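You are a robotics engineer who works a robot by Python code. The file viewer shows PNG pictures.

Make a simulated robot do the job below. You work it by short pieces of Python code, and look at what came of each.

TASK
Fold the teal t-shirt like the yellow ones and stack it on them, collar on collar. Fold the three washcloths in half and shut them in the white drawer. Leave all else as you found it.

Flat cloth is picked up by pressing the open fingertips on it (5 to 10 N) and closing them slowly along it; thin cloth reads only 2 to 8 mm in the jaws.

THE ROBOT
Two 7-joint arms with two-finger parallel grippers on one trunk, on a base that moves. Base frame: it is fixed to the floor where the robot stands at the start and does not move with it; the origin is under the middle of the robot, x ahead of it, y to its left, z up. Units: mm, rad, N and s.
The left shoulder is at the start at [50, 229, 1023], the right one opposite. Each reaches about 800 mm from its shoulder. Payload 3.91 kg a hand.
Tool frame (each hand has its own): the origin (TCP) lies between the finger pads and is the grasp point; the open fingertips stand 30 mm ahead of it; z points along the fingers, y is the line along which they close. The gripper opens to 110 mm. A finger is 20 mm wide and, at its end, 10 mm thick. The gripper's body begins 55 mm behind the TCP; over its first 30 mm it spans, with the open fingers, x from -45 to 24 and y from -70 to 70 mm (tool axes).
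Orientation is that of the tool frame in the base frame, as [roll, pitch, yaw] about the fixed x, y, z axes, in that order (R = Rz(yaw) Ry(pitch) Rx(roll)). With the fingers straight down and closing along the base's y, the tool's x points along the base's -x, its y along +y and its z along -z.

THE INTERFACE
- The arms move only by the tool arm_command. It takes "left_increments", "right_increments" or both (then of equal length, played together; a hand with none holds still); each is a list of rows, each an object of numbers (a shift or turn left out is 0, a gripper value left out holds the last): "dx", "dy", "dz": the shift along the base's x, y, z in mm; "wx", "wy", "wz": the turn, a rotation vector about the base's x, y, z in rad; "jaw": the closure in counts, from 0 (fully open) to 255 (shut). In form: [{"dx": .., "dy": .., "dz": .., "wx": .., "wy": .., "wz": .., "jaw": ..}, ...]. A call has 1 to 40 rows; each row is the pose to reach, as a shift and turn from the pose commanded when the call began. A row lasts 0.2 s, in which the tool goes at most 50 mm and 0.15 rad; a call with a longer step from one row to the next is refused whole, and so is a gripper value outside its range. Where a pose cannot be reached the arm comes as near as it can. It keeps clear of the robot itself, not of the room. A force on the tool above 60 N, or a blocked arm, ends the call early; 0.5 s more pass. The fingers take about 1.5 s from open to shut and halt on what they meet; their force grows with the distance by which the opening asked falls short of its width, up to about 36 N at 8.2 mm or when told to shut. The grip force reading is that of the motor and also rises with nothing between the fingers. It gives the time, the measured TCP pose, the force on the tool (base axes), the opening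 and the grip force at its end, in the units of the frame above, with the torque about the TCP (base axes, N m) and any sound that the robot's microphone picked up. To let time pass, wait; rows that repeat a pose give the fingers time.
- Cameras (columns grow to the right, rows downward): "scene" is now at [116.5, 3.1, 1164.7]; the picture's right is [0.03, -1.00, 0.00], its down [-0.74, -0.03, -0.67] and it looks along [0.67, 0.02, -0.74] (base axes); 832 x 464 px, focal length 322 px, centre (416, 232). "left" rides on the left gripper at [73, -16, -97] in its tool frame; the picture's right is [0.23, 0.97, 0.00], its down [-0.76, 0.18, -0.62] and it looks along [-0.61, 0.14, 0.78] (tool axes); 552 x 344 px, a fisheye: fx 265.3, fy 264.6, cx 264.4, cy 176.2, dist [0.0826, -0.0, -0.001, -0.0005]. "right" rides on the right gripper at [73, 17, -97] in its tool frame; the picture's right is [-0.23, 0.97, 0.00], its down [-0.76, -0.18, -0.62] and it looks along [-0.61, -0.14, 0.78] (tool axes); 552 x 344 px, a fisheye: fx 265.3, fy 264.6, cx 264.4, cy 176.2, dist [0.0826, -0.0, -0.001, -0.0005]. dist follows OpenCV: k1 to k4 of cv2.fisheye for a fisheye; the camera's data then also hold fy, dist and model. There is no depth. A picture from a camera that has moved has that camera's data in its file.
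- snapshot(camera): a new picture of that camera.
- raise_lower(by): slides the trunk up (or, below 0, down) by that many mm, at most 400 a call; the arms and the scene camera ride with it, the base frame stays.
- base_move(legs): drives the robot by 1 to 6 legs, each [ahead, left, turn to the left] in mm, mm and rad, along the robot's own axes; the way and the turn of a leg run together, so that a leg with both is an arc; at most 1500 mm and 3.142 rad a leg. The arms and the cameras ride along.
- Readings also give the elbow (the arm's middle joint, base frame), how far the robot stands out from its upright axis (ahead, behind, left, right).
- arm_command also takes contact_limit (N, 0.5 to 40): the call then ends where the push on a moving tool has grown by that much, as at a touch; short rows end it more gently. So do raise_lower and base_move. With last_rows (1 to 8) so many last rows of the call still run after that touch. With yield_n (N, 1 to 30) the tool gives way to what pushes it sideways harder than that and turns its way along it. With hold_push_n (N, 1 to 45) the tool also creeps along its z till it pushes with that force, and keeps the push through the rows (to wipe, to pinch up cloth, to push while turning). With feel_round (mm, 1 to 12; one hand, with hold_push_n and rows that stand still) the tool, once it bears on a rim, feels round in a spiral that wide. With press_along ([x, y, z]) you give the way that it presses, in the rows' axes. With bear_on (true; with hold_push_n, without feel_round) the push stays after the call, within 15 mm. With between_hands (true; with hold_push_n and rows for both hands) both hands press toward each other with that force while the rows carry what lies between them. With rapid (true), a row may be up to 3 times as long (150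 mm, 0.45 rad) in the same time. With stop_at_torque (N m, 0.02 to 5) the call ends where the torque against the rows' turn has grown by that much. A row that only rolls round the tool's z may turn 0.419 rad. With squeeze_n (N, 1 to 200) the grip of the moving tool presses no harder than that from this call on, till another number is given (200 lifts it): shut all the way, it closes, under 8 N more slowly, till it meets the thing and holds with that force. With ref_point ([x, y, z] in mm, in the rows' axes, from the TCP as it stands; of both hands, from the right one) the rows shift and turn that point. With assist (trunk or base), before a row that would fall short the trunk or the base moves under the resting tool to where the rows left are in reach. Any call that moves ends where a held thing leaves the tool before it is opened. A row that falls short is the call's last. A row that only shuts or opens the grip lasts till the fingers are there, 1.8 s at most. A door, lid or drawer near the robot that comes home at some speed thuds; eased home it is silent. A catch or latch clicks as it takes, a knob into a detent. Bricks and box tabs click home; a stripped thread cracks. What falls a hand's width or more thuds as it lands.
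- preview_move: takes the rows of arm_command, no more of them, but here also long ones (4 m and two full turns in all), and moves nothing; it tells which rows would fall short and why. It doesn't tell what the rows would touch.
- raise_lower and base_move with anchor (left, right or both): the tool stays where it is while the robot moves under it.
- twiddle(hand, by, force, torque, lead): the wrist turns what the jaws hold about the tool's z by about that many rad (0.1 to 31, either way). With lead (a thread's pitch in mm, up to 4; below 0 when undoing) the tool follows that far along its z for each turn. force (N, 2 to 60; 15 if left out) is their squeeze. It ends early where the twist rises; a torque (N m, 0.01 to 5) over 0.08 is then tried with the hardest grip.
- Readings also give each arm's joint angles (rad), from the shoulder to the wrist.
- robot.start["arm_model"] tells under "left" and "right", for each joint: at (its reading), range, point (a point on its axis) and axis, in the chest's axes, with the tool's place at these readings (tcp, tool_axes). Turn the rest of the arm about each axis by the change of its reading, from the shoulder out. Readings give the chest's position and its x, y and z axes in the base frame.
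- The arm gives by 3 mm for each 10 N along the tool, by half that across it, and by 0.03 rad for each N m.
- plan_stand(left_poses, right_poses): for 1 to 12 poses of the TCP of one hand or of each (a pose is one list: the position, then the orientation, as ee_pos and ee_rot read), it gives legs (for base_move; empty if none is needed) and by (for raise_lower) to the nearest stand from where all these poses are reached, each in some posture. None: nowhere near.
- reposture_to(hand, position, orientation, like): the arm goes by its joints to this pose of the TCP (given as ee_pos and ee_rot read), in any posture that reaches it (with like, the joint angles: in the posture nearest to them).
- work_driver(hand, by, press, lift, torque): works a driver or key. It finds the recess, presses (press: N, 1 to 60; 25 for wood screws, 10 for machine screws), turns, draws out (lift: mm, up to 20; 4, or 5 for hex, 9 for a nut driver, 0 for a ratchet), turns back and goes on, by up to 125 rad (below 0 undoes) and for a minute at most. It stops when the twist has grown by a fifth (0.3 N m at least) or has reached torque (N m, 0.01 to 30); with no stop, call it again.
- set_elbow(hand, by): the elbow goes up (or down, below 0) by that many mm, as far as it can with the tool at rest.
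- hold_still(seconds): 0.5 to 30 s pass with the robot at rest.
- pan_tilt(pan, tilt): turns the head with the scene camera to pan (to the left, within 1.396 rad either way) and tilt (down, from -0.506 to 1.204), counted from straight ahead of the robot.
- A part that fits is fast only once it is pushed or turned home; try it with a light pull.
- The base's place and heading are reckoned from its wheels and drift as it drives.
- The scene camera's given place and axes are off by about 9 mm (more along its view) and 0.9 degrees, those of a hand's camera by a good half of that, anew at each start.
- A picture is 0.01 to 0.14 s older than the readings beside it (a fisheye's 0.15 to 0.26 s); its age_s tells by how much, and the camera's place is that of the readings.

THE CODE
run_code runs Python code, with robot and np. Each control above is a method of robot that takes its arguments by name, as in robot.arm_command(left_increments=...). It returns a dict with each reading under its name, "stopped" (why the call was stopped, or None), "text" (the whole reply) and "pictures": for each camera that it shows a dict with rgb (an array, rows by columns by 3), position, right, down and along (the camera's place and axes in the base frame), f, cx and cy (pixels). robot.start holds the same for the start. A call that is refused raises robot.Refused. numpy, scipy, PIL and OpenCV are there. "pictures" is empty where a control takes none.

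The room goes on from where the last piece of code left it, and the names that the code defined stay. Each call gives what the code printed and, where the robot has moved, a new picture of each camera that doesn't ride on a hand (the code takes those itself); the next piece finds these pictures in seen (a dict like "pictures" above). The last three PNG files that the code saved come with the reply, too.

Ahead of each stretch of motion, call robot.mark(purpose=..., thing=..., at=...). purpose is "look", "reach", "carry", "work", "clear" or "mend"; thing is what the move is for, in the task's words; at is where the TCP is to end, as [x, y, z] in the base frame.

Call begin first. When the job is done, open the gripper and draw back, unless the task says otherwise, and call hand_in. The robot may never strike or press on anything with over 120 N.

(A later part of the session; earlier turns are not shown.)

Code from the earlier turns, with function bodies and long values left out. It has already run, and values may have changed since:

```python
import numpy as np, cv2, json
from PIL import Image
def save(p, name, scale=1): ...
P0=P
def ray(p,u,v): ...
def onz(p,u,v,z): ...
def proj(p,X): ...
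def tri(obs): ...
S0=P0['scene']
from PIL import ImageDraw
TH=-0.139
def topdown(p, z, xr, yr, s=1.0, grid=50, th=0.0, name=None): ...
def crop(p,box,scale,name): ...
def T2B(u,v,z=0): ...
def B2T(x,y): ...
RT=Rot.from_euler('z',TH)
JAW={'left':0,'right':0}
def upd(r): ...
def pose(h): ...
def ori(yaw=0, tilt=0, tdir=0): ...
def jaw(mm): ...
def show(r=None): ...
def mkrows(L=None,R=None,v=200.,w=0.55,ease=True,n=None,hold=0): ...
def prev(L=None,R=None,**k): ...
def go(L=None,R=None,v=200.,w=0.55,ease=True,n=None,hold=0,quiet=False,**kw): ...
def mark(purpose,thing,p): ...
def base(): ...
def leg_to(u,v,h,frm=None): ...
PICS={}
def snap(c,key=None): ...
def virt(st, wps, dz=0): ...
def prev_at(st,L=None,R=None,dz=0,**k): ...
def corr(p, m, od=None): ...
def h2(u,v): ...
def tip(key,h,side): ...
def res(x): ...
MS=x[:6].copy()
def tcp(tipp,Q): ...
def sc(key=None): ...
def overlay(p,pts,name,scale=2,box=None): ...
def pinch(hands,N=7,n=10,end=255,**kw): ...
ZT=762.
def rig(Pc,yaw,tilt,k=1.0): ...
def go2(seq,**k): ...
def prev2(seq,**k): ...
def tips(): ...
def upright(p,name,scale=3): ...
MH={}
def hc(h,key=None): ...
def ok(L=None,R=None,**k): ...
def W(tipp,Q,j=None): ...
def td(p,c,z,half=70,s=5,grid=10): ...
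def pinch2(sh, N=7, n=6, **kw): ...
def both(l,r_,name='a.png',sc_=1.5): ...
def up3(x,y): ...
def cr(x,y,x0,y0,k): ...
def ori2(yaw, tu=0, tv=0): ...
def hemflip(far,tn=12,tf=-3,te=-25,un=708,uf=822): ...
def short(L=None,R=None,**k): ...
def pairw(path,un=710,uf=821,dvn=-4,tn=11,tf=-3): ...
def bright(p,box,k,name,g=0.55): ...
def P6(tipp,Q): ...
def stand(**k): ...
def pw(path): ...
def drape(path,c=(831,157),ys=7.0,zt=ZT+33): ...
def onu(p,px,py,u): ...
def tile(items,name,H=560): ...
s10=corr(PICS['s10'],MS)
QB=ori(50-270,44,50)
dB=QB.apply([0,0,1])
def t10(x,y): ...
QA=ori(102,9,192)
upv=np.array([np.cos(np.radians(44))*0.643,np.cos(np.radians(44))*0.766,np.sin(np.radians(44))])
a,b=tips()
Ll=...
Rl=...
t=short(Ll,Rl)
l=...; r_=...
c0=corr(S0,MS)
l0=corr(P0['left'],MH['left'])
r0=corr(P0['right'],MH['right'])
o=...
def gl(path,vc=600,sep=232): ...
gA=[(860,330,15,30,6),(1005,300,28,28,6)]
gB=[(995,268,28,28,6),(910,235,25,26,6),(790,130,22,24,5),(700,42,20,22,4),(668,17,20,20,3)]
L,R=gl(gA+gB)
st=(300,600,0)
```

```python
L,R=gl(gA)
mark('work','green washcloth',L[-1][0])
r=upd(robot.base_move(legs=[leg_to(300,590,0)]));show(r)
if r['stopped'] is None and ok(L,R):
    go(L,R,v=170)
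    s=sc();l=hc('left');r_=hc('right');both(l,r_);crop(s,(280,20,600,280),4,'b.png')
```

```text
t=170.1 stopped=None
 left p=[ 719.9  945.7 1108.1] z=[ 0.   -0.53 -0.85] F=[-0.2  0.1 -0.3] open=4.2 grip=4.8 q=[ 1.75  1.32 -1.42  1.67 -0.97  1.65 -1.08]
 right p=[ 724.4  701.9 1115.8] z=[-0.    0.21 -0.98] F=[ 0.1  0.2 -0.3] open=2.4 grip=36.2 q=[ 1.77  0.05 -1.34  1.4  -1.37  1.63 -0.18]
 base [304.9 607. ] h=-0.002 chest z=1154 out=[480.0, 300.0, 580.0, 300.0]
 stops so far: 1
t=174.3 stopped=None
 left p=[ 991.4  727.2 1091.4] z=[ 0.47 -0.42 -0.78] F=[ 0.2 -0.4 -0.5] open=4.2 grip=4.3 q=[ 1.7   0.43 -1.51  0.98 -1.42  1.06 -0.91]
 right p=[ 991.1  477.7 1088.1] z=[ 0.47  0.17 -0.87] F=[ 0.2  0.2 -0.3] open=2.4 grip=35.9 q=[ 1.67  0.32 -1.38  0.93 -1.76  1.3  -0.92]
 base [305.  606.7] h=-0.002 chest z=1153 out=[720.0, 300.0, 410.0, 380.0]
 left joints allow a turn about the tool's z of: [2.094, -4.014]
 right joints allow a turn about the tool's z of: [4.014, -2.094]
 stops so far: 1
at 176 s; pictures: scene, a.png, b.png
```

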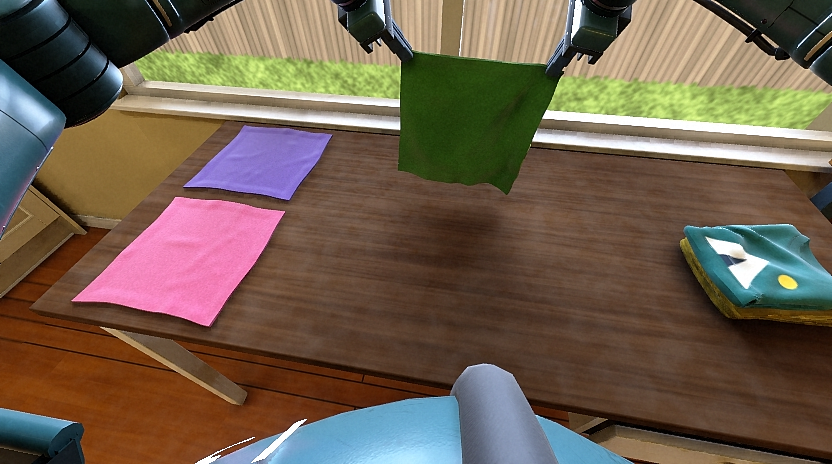

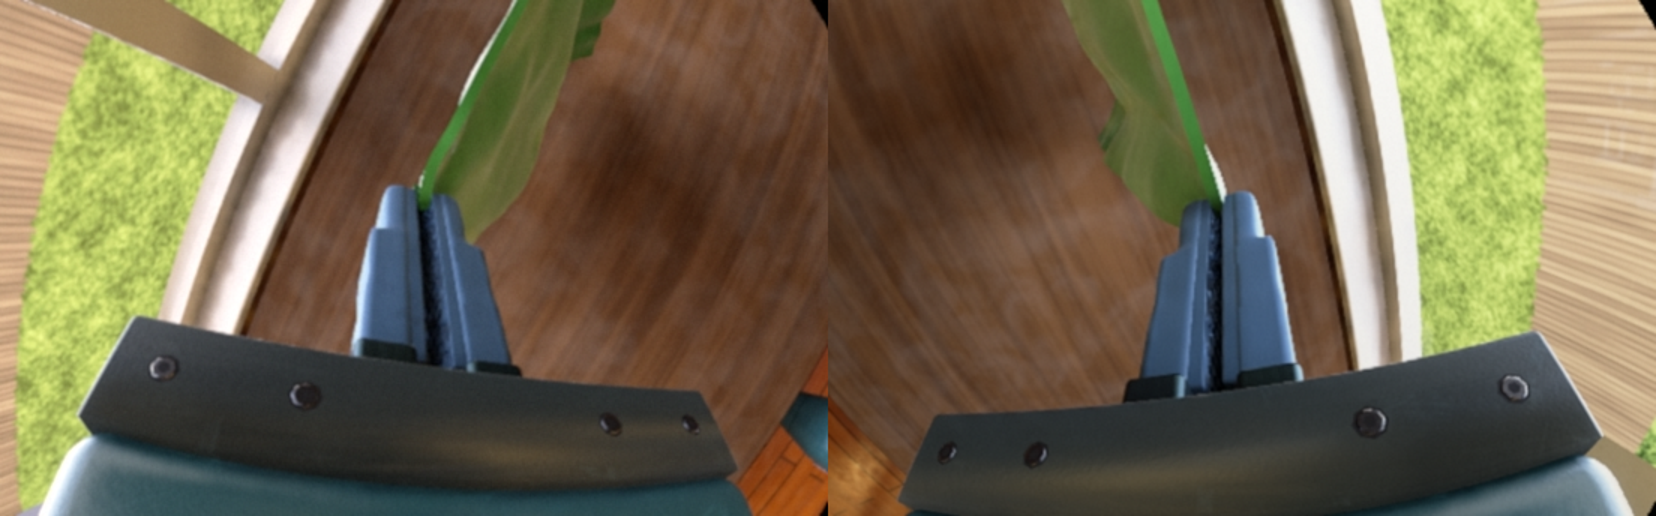

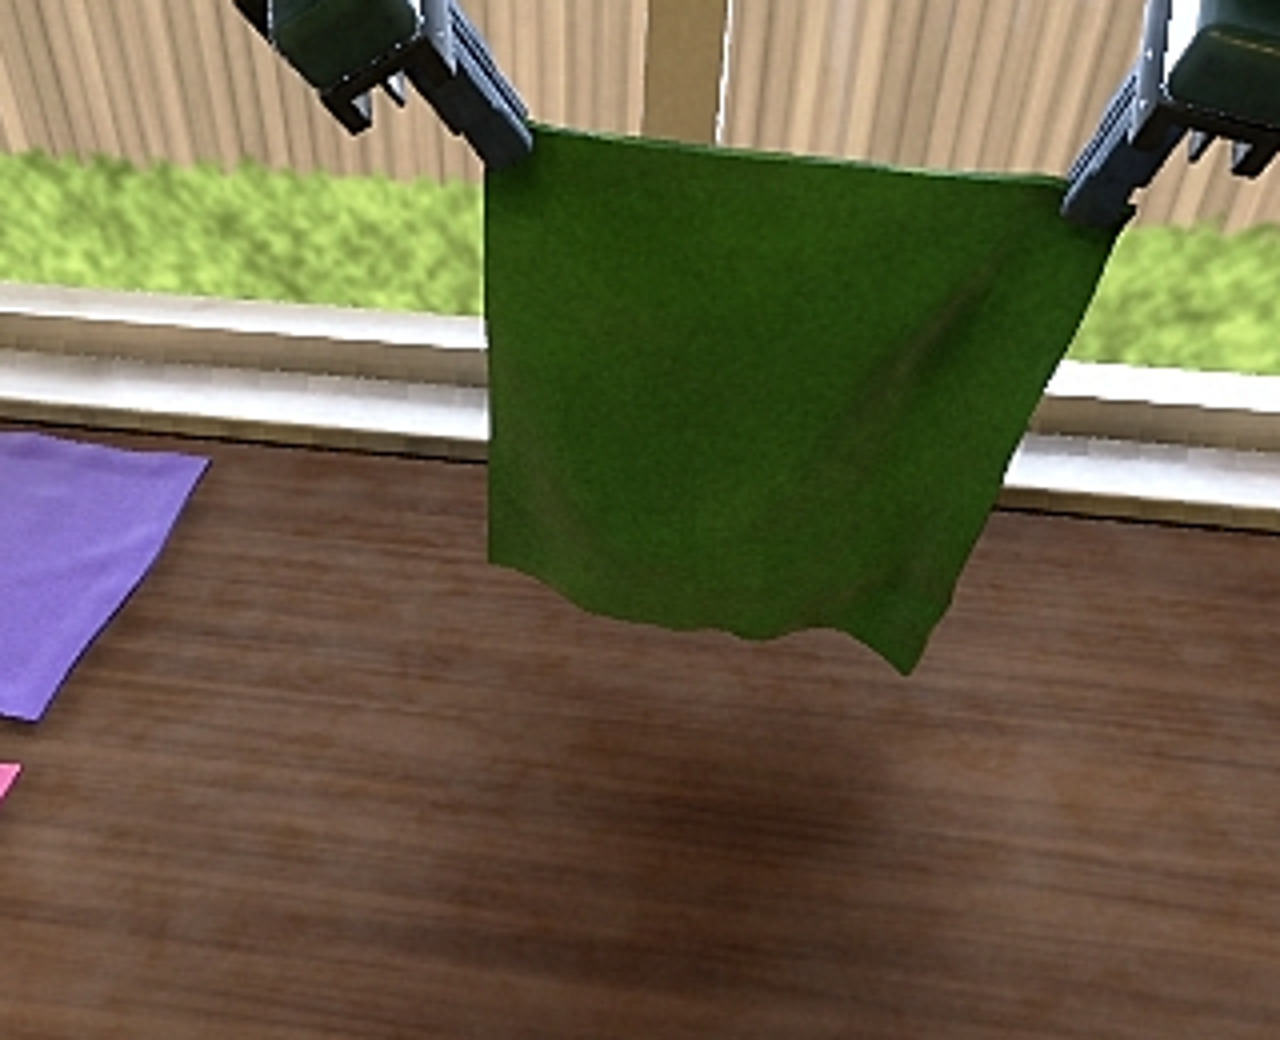

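```python
for q in((490,562),(700,630),(908,675)): print(onu(s,*cr(*q,280,20,4),1015)-[0,0,ZT])
gB=[(997,262,28,28,6),(912,228,25,26,6),(790,128,22,24,5),(700,42,20,22,4),(668,17,20,20,3)]
L,R=gl(gB)
if ok(L,R):
    mark('work','green washcloth',L[-1][0])
    go(L,R,v=130)
    s=sc();l=hc('left');r_=hc('right');both(l,r_);topdown(s,ZT+3,(580,1020),(380,820),2.4,20,TH,'c.png');
```

```text
[1015.   741.8   81.4]
[1015.   619.9   45.8]
[1015.   497.7   26.2]
t=183.4 stopped=None
 left p=[657.5 725.8 808.8] z=[ 0.34 -0.32 -0.88] F=[ 0.2 -0.2 -0.3] open=4.2 grip=4.9 q=[ 1.2   0.91 -1.87  2.24 -2.52  0.92  0.13]
 right p=[657.9 479.7 807.1] z=[ 0.35  0.13 -0.93] F=[0.1 0.1 0. ] open=2.4 grip=36.1 q=[ 1.11  0.81 -1.75  2.23 -2.5   1.23  0.05]
 base [305.  606.7] h=-0.002 chest z=1154 out=[390.0, 300.0, 530.0, 500.0]
 left joints allow a turn about the tool's z of: [3.665, -4.189]
 right joints allow a turn about the tool's z of: [3.665, -3.665]
 stops so far: 1
at 183 s; pictures: scene, a.png, c.png
```

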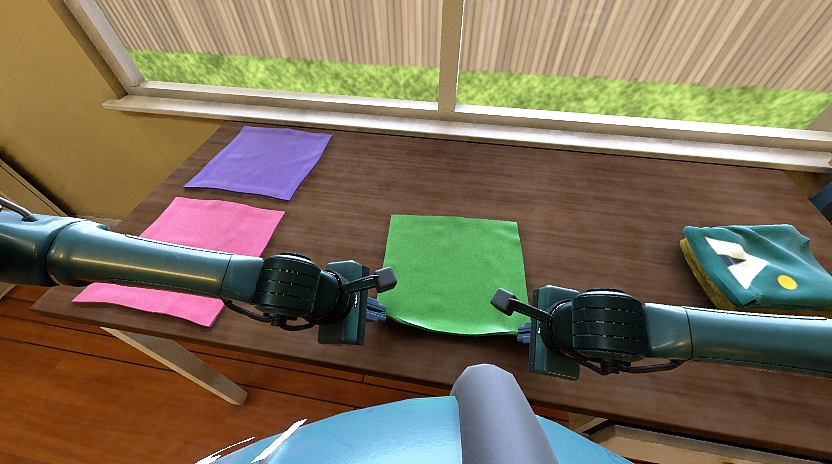

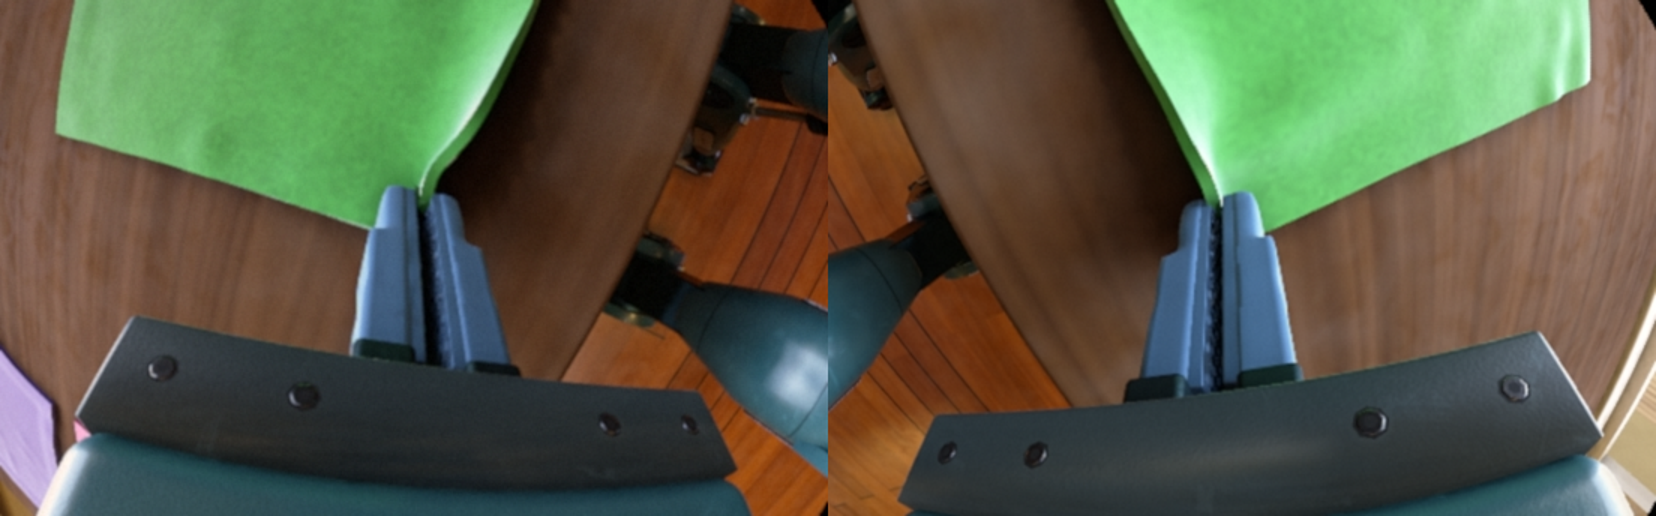

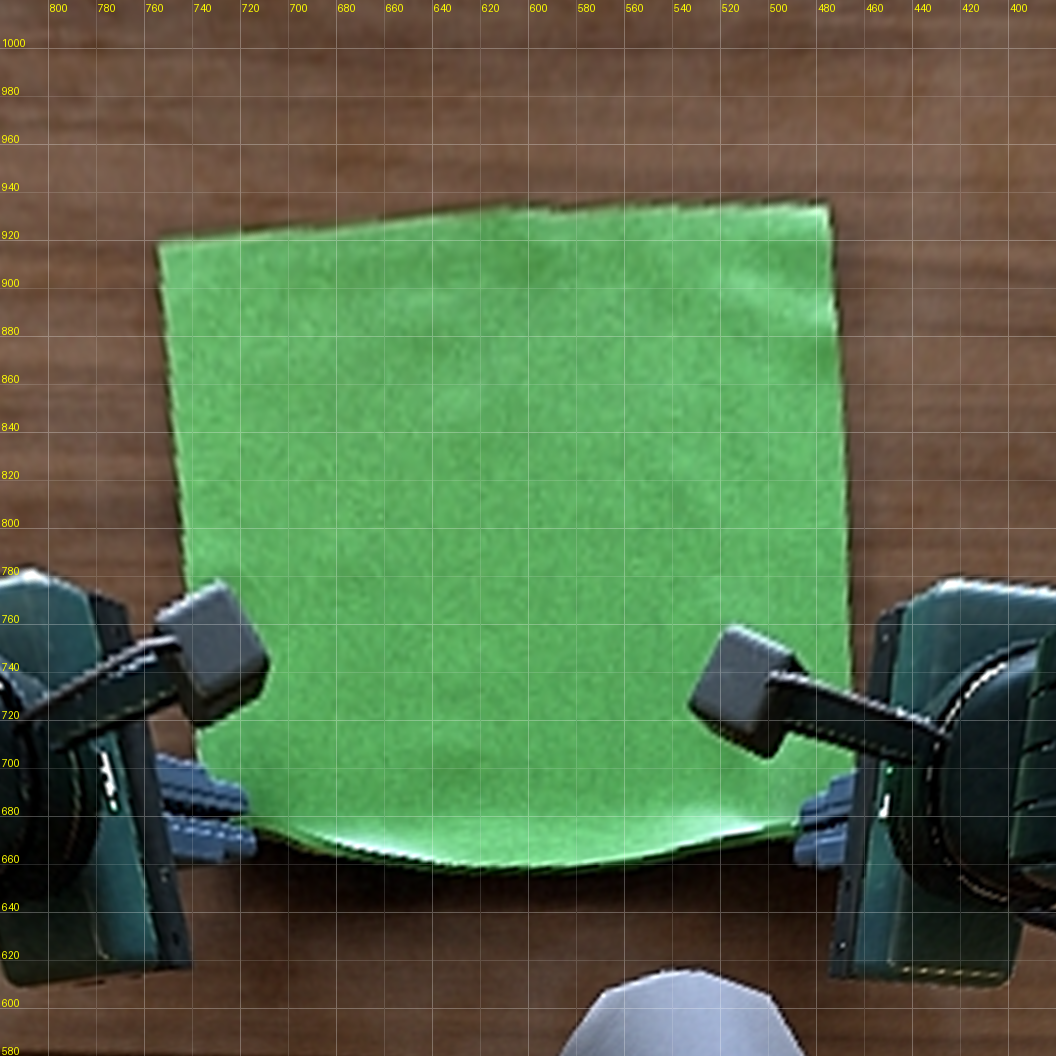

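```python
a,b=tips()
L1=[W(a+[-6,1,0],ori2(90,18,-20),jaw(16)),W(a+[-30,12,-3],ori2(90,12,-18),jaw(18)),W(a+[-40,35,25],ori2(90,8,-12),jaw(30)),W((680,830,ZT+110),ori2(90,0,-5),jaw(50))]
R1=[W(b+[-6,0,0],ori2(-90,18,8),jaw(16)),W(b+[-30,-6,-2],ori2(-90,12,8),jaw(18)),W(b+[-45,-30,25],ori2(-90,12,6),jaw(24)),W((560,330,ZT+90),ori2(-90,20,0),jaw(30))]
QH=ori(-90,50,0);dH=QH.apply([0,0,1]);tH=np.array([503,120,665])+14*dH
R2=[W((450,190,ZT+20),ori(-90,42,0),jaw(32)),W(tH-60*dH,QH,jaw(32))]
R3=[W(tH,QH),W(tH+[-270,0,0],QH)]
print(short(L1,R1),short(None,R1+R2),short(None,R1+R2+R3[:1]),short(None,R1+R2+R3))
```

```text
9: right: row 6, 7, 8, 9 (row 6: joint 4 at its end; short by 19.0 mm and 0.017 rad 16: right: row 5, 6, 7, 8, 9, 10, 11, 12, 13, 14, 15, 16 (row 5: joint 4 at its end; short by 18.0 mm and 0.017 rad 18: right: row 5, 6, 7, 8, 9, 10, 11, 12, 13, 14, 15, 16, 17 (row 5: joint 4 at its end; short by 13.0 mm and 0.017 rad 36: right: row 7, 8, 9, 10, 11, 12, 13, 14, 15, 16, 17, 18, 19, 20, 21, 22, 23, 24, 30, 31, 32, 33, 34, 35, 36 (row 7: joint 4 at its end; short by 16.0 mm and 0.017 rad
at 183 s; pictures: scene
```

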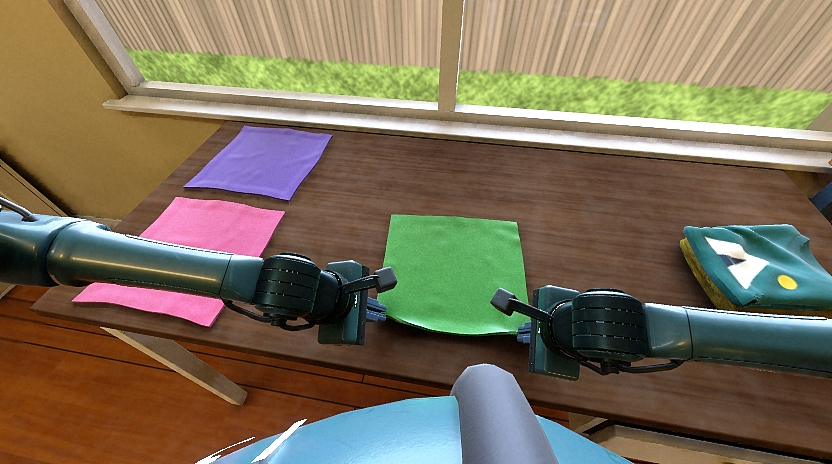

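```python
import inspect
p=sc('s_resume'); save(p['rgb'],'scene.png') if False else None
print(tips(), base())
```

```text
[array([667.7, 716.1, 782.3]), array([668.3, 483.7, 779.2])] [305.  606.7  -0. ]
at 183 s; pictures: none, as the robot has not moved
```

```python
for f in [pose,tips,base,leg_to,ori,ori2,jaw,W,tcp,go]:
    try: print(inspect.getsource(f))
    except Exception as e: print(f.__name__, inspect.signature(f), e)
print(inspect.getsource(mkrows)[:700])
p=sc('s_resume'); Image.fromarray(p['rgb']).resize((1664,928),Image.BICUBIC).save('scene.png')
topdown(p,ZT,(450,1300),(-100,1400),1.0,50,TH,'top.png')
show()
```

```text
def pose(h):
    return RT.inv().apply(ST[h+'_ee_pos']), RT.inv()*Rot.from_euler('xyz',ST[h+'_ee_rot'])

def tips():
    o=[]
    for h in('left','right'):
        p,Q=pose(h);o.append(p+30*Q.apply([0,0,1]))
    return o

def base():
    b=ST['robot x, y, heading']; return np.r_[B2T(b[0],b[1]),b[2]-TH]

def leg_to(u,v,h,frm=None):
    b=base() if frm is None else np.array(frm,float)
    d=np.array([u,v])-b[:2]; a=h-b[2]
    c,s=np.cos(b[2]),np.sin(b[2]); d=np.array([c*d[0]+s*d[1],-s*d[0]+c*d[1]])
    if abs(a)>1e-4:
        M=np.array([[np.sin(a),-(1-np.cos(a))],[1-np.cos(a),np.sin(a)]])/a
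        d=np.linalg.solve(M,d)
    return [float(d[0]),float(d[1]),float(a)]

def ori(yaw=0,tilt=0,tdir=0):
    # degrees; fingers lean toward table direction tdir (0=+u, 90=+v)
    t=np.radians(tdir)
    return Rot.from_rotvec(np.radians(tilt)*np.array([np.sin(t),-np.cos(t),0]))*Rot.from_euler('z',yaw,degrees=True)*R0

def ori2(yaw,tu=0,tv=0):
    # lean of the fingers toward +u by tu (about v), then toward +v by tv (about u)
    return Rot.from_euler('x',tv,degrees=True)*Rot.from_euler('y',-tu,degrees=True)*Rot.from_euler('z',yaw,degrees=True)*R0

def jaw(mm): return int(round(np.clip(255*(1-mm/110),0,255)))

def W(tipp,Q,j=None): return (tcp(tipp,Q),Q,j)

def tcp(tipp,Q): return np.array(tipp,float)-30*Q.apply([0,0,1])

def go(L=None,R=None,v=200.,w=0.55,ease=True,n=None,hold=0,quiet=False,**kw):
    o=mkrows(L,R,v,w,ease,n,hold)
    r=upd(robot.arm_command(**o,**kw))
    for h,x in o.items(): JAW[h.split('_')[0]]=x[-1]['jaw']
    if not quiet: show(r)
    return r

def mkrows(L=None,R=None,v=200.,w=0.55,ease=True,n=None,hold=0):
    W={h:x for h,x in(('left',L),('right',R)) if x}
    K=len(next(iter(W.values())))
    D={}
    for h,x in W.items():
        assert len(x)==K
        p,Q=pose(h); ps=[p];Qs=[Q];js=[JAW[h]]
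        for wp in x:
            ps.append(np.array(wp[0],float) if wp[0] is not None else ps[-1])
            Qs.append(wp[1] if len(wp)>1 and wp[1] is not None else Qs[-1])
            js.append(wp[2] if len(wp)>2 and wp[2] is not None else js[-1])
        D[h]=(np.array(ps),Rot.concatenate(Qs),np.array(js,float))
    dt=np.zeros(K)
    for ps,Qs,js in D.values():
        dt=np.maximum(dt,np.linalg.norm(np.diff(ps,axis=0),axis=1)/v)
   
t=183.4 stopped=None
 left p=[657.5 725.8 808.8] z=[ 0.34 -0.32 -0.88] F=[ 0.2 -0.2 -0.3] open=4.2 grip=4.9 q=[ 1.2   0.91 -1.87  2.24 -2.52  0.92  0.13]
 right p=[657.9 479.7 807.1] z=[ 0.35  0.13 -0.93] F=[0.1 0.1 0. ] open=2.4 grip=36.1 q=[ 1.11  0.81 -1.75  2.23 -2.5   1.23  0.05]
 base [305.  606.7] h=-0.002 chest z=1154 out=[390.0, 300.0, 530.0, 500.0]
at 183 s; pictures: scene.png, top.png
```

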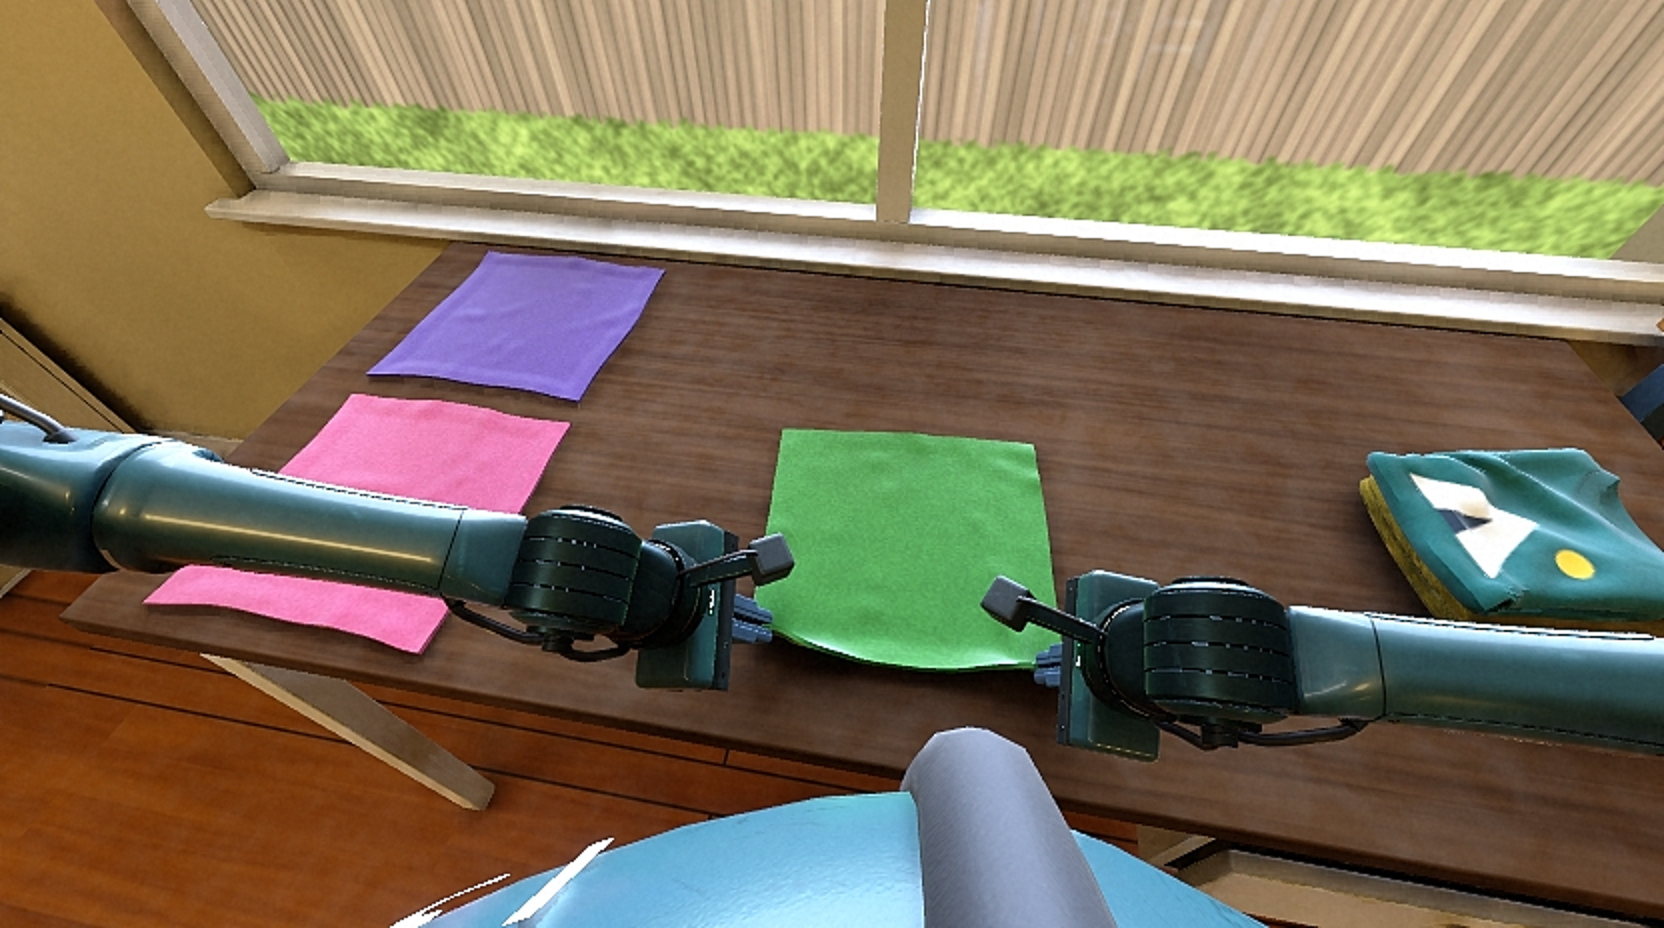

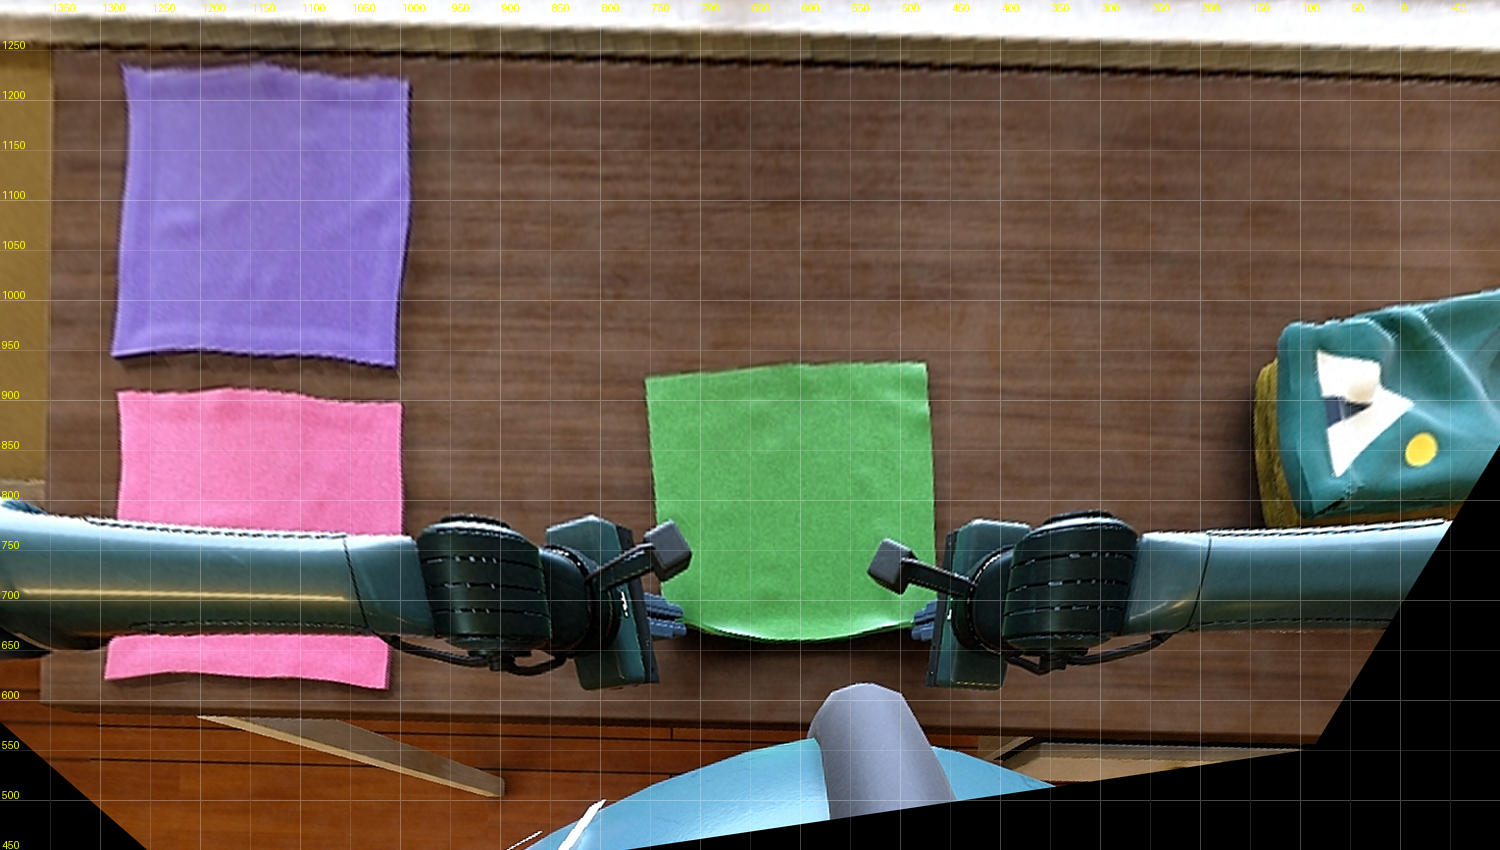

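```python
a,b=tips()
L1=[W(a+[-6,1,0],ori2(90,18,-20),jaw(16)),W(a+[-30,12,-3],ori2(90,12,-18),jaw(18)),W(a+[-40,35,25],ori2(90,8,-12),jaw(30)),W((680,830,ZT+110),ori2(90,0,-5),jaw(50))]
R1=[W(b+[-6,-1,0],ori2(-90,18,8),jaw(16)),W(b+[-28,-10,-2],ori2(-90,12,8),jaw(18)),W(b+[-34,-35,25],ori2(-90,8,6),jaw(30))]
for tilt in (30,40):
    QH=ori(-90,tilt,0); dz=QH.apply([0,0,1]); bar=np.array([503,120,665.])
    R2=R1+[W((620,300,ZT+60),ori(-90,10,0),jaw(32)),W((520,170,ZT+20),ori(-90,20,0)),W(bar-70*dz,QH),W(bar+14*dz,QH)]
    print(tilt,short(None,R2))
    for d in (150,250,320):
        print('  pull',d,short(None,R2+[W(bar+14*dz-[d,0,0],QH)]))
print(robot.start['arm_model']['right'])
```

```text
30 OK
  pull 150 OK
  pull 250 31: right: row 30, 31 (row 30: joint 1, 7 at its end; short by 12.0 mm and 0.0 rad
  pull 320 36: right: row 34, 35, 36 (row 34: joint 1, 7 at its end; short by 39.0 mm and 0.017 rad
40 OK
  pull 150 22: right: row 22 (row 22: joint 7 at its end; short by 8.0 mm and 0.017 rad
  pull 250 33: right: row 31, 32, 33 (row 31: joint 7 at its end; short by 50.0 mm and 0.017 rad
  pull 320 39: right: row 35, 36, 37, 38, 39 (row 35: joint 7 at its end; short by 25.0 mm and 0.017 rad
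{'at': [1.22295, 0.61436, -1.27584, 1.76034, -1.8319, 1.6989, -2.05565], 'range': [[-1.15192, 2.96706], [-0.40143, 2.56563], [-2.56563, 2.56563], [0.03491, 2.51327], [-2.86234, 2.86234], [-2.00713, 2.00713], [-3.00197, 3.00197]], 'point': [[50.0, -164.6, 0.0], [50.0, -229.0, 0.0], [121.4, -282.6, -25.9], [300.5, -392.1, -84.6], [362.2, -316.3, -76.7], [456.4, -137.5, -48.9], [456.6, -137.0, -103.9]], 'axis': [[0.0, -1.0, 0.0], [-0.3408, 0.0, -0.9401], [0.7682, -0.5764, -0.2785], [0.1686, -0.2375, 0.9566], [0.4617, 0.8765, 0.1363], [-0.8849, 0.4658, 0.0018], [0.0024, 0.0084, -1.0]], 'slides': [False, False, False, False, False, False, False], 'tcp': [456.9, -135.9, -238.9], 'tool_axes': [[-1.0, -0.0003, -0.0024], [-0.0003, 1.0, 0.0084], [0.0024, 0.0084, -1.0]]}
at 183 s; pictures: scene
```

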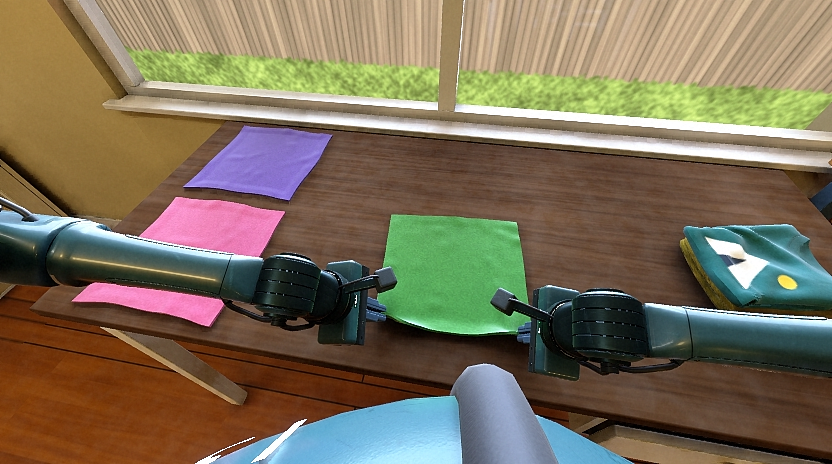

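```python
bar=np.array([503,120,665.])
for st in [(305,607,0),(230,600,0),(200,590,0)]:
  for tilt,t2 in ((30,30),(30,10),(40,40)):
    QH=ori(-90,tilt,0); dz=QH.apply([0,0,1]);Q2=ori(-90,t2,0);dz2=Q2.apply([0,0,1])
    w=[W((520,170,ZT+20),ori(-90,20,0)),W(bar-70*dz,QH),W(bar+14*dz,QH),W(bar+14*dz2-[320,0,0],Q2)]
    print(st,tilt,t2,short(None,R1+[W((620,300,ZT+60),ori(-90,10,0),jaw(32))]+virt(st,w),v=300))
  print(' green',short(virt(st,[W((790,728,ZT+60),ori(90)),W((790,728,ZT),ori(90))]),virt(st,[W((790,488,ZT+60),ori(-90)),W((790,488,ZT),ori(-90))])))
```

```text
(305, 607, 0) 30 30 37: right: row 35, 36, 37 (row 35: joint 7 at its end; short by 36.0 mm and 0.017 rad
(305, 607, 0) 30 10 OK
(305, 607, 0) 40 40 40: right: row 36, 37, 38, 39, 40 (row 36: joint 7 at its end; short by 30.0 mm and 0.017 rad
 green OK
(230, 600, 0) 30 30 36: right: row 36 (row 36: joint 1, 7 at its end; short by 22.0 mm and 0.017 rad
(230, 600, 0) 30 10 OK
(230, 600, 0) 40 40 40: right: row 38, 39, 40 (row 38: joint 7 at its end; short by 49.0 mm and 0.0 rad
 green OK
(200, 590, 0) 30 30 OK
(200, 590, 0) 30 10 OK
(200, 590, 0) 40 40 40: right: row 38, 39, 40 (row 38: joint 7 at its end; short by 23.0 mm and 0.0 rad
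 green OK
at 183 s; pictures: scene
```

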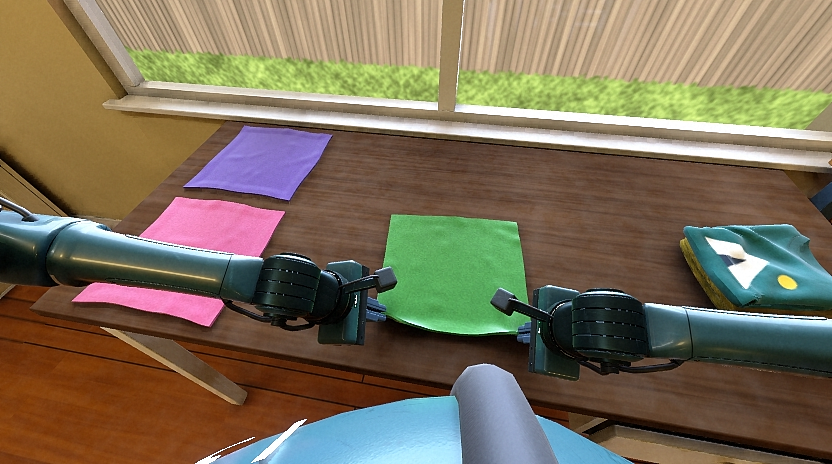

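```python
mark('clear','green washcloth',tcp((640,450,ZT+42),ori(-90)))
Lw=L1+[W((700,860,ZT+130),ori2(90,0,-3),jaw(50))]
Rw=R1+[W((620,320,ZT+60),ori(-90,12,0),jaw(32)),W((490,150,ZT+10),ori(-90,24,0))]
print(short(Lw,Rw))
if ok(Lw,Rw):
    go(Lw[:3],Rw[:3],v=70,w=0.4,quiet=True)
    mark('reach','white drawer handle',Rw[-1][0])
    go(Lw[3:],Rw[3:],v=200)
    rA=hc('right','r_h1'); upright(rA,'r.png',2)
    p=sc('s_g_rel'); topdown(p,ZT+3,(560,1000),(400,820),2.2,50,TH,'top.png')
```

```text
OK
t=187.9 stopped=None
 left p=[700.1 861.5 921.2] z=[-0.01 -0.05 -1.  ] F=[ 0.2 -0.3 -0.4] open=49.2 grip=0.0 q=[ 1.68  1.09 -1.84  2.04 -1.57  1.36 -0.63]
 right p=[478.1 149.7 798.6] z=[ 0.41 -0.01 -0.91] F=[ 0.3 -0.2 -0.1] open=31.6 grip=0.0 q=[ 1.12  2.1  -2.15  2.27 -2.59  0.35 -0.81]
 base [305.  606.7] h=-0.002 chest z=1154 out=[450.0, 300.0, 560.0, 570.0]
 left joints allow a turn about the tool's z of: [2.269, -3.491]
 right joints allow a turn about the tool's z of: [4.712, -2.443]
 stops so far: 1
at 188 s; pictures: scene, r.png, top.png
```

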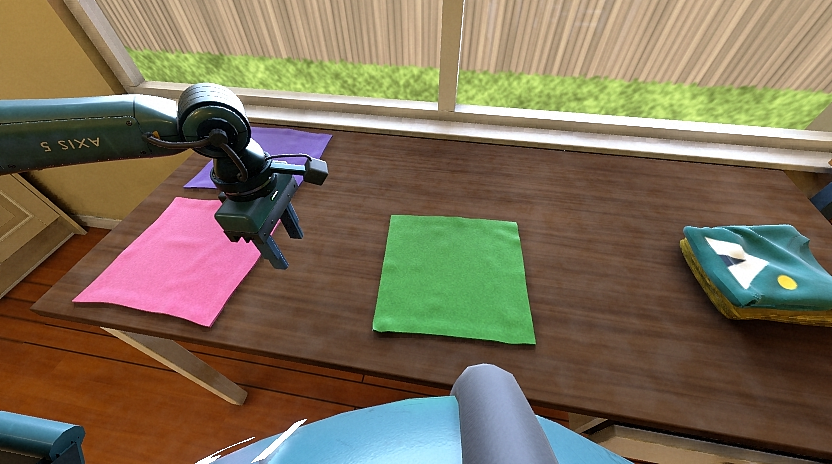

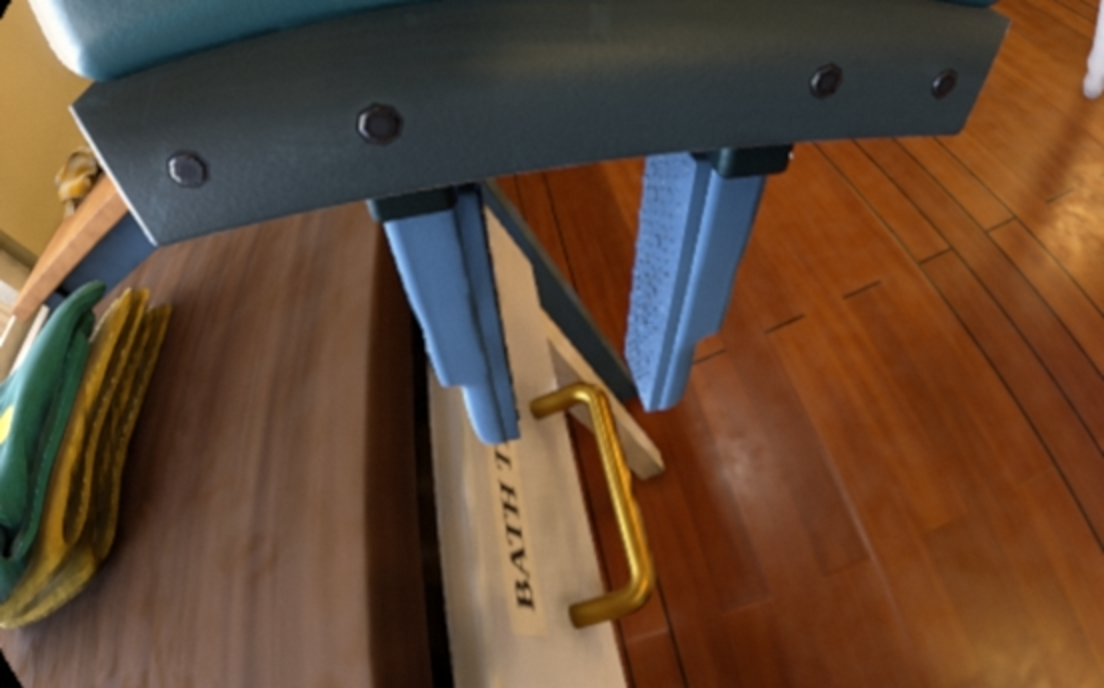

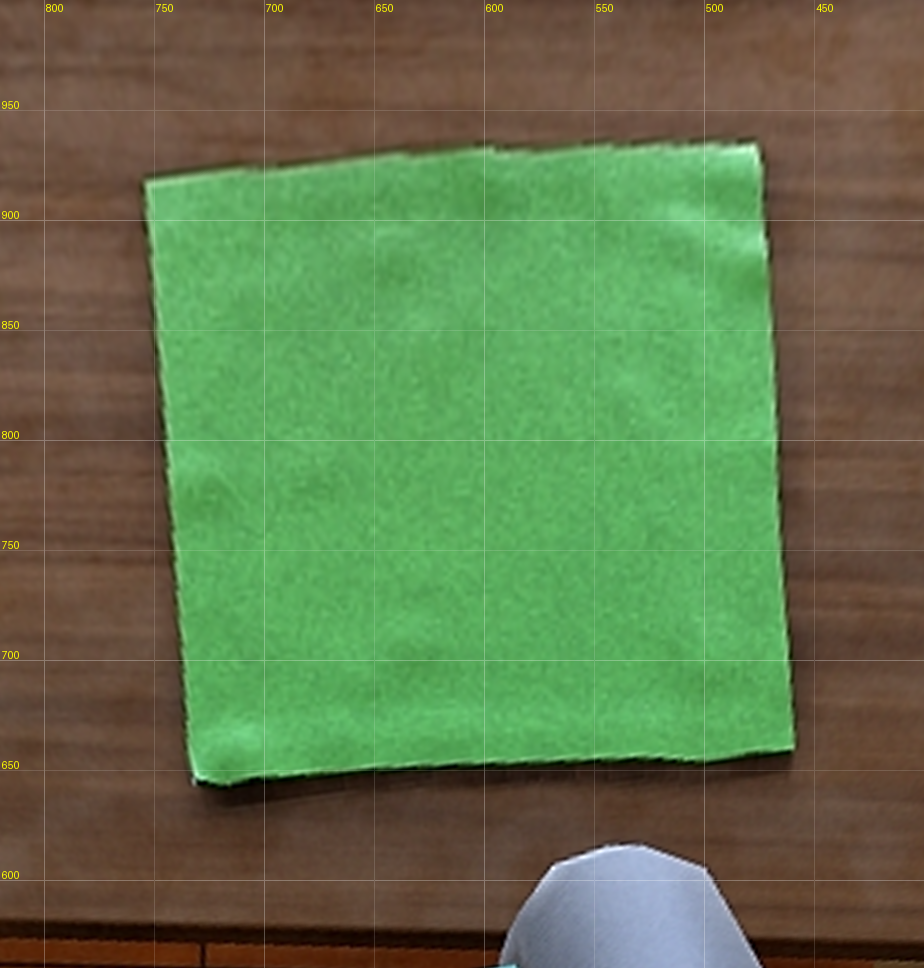

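```python
print(list(PICS.keys()))
Image.fromarray(robot.start['pictures']['scene']['rgb']).resize((1664,928),Image.BICUBIC).save('s0.png')
im=Image.fromarray(rA['rgb'][::-1,::-1].copy()).resize((1656,1032),Image.BICUBIC);d=ImageDraw.Draw(im)
def dot(d,p,P,c='red'):
    x,y=proj(p,T2B(*P))[0]; x=(551-x+.5)*3-.5; y=(343-y+.5)*3-.5; d.ellipse([x-4,y-4,x+4,y+4],outline=c,width=2)
for P in [(503,69,665),(503,172,665),(503,120,665),(539,69,665),(539,172,665),(539,120,737),(539,200,737),(539,120,615),(539,200,615),(562,120,762),(562,200,762)]: dot(d,rA,P)
im.save('r.png')
```

```text
['s2', 's3', 's0', 'l1', 'r1', 's4', 'l2', 'r2', 8, 9, 10, 11, 12, 13, 14, 15, 16, 17, 's5', 19, 20, 21, 22, 23, 24, 25, 26, 27, 's6', 'l7', 30, 31, 32, 33, 34, 's7', 36, 37, 38, 39, 40, 41, 42, 43, 44, 45, 46, 47, 48, 49, 50, 's8', 52, 53, 54, 55, 56, 57, 58, 59, 60, 's9', 'l9', 'r9', 64, 65, 66, 67, 68, 69, 's10', 'r10', 'l10', 'l11', 'r11', 's11', 76, 77, 78, 79, 80, 81, 82, 83, 84, 85, 86, 87, 88, 's_resume', 'r_h1', 's_g_rel']
at 188 s; pictures: s0.png, r.png
```

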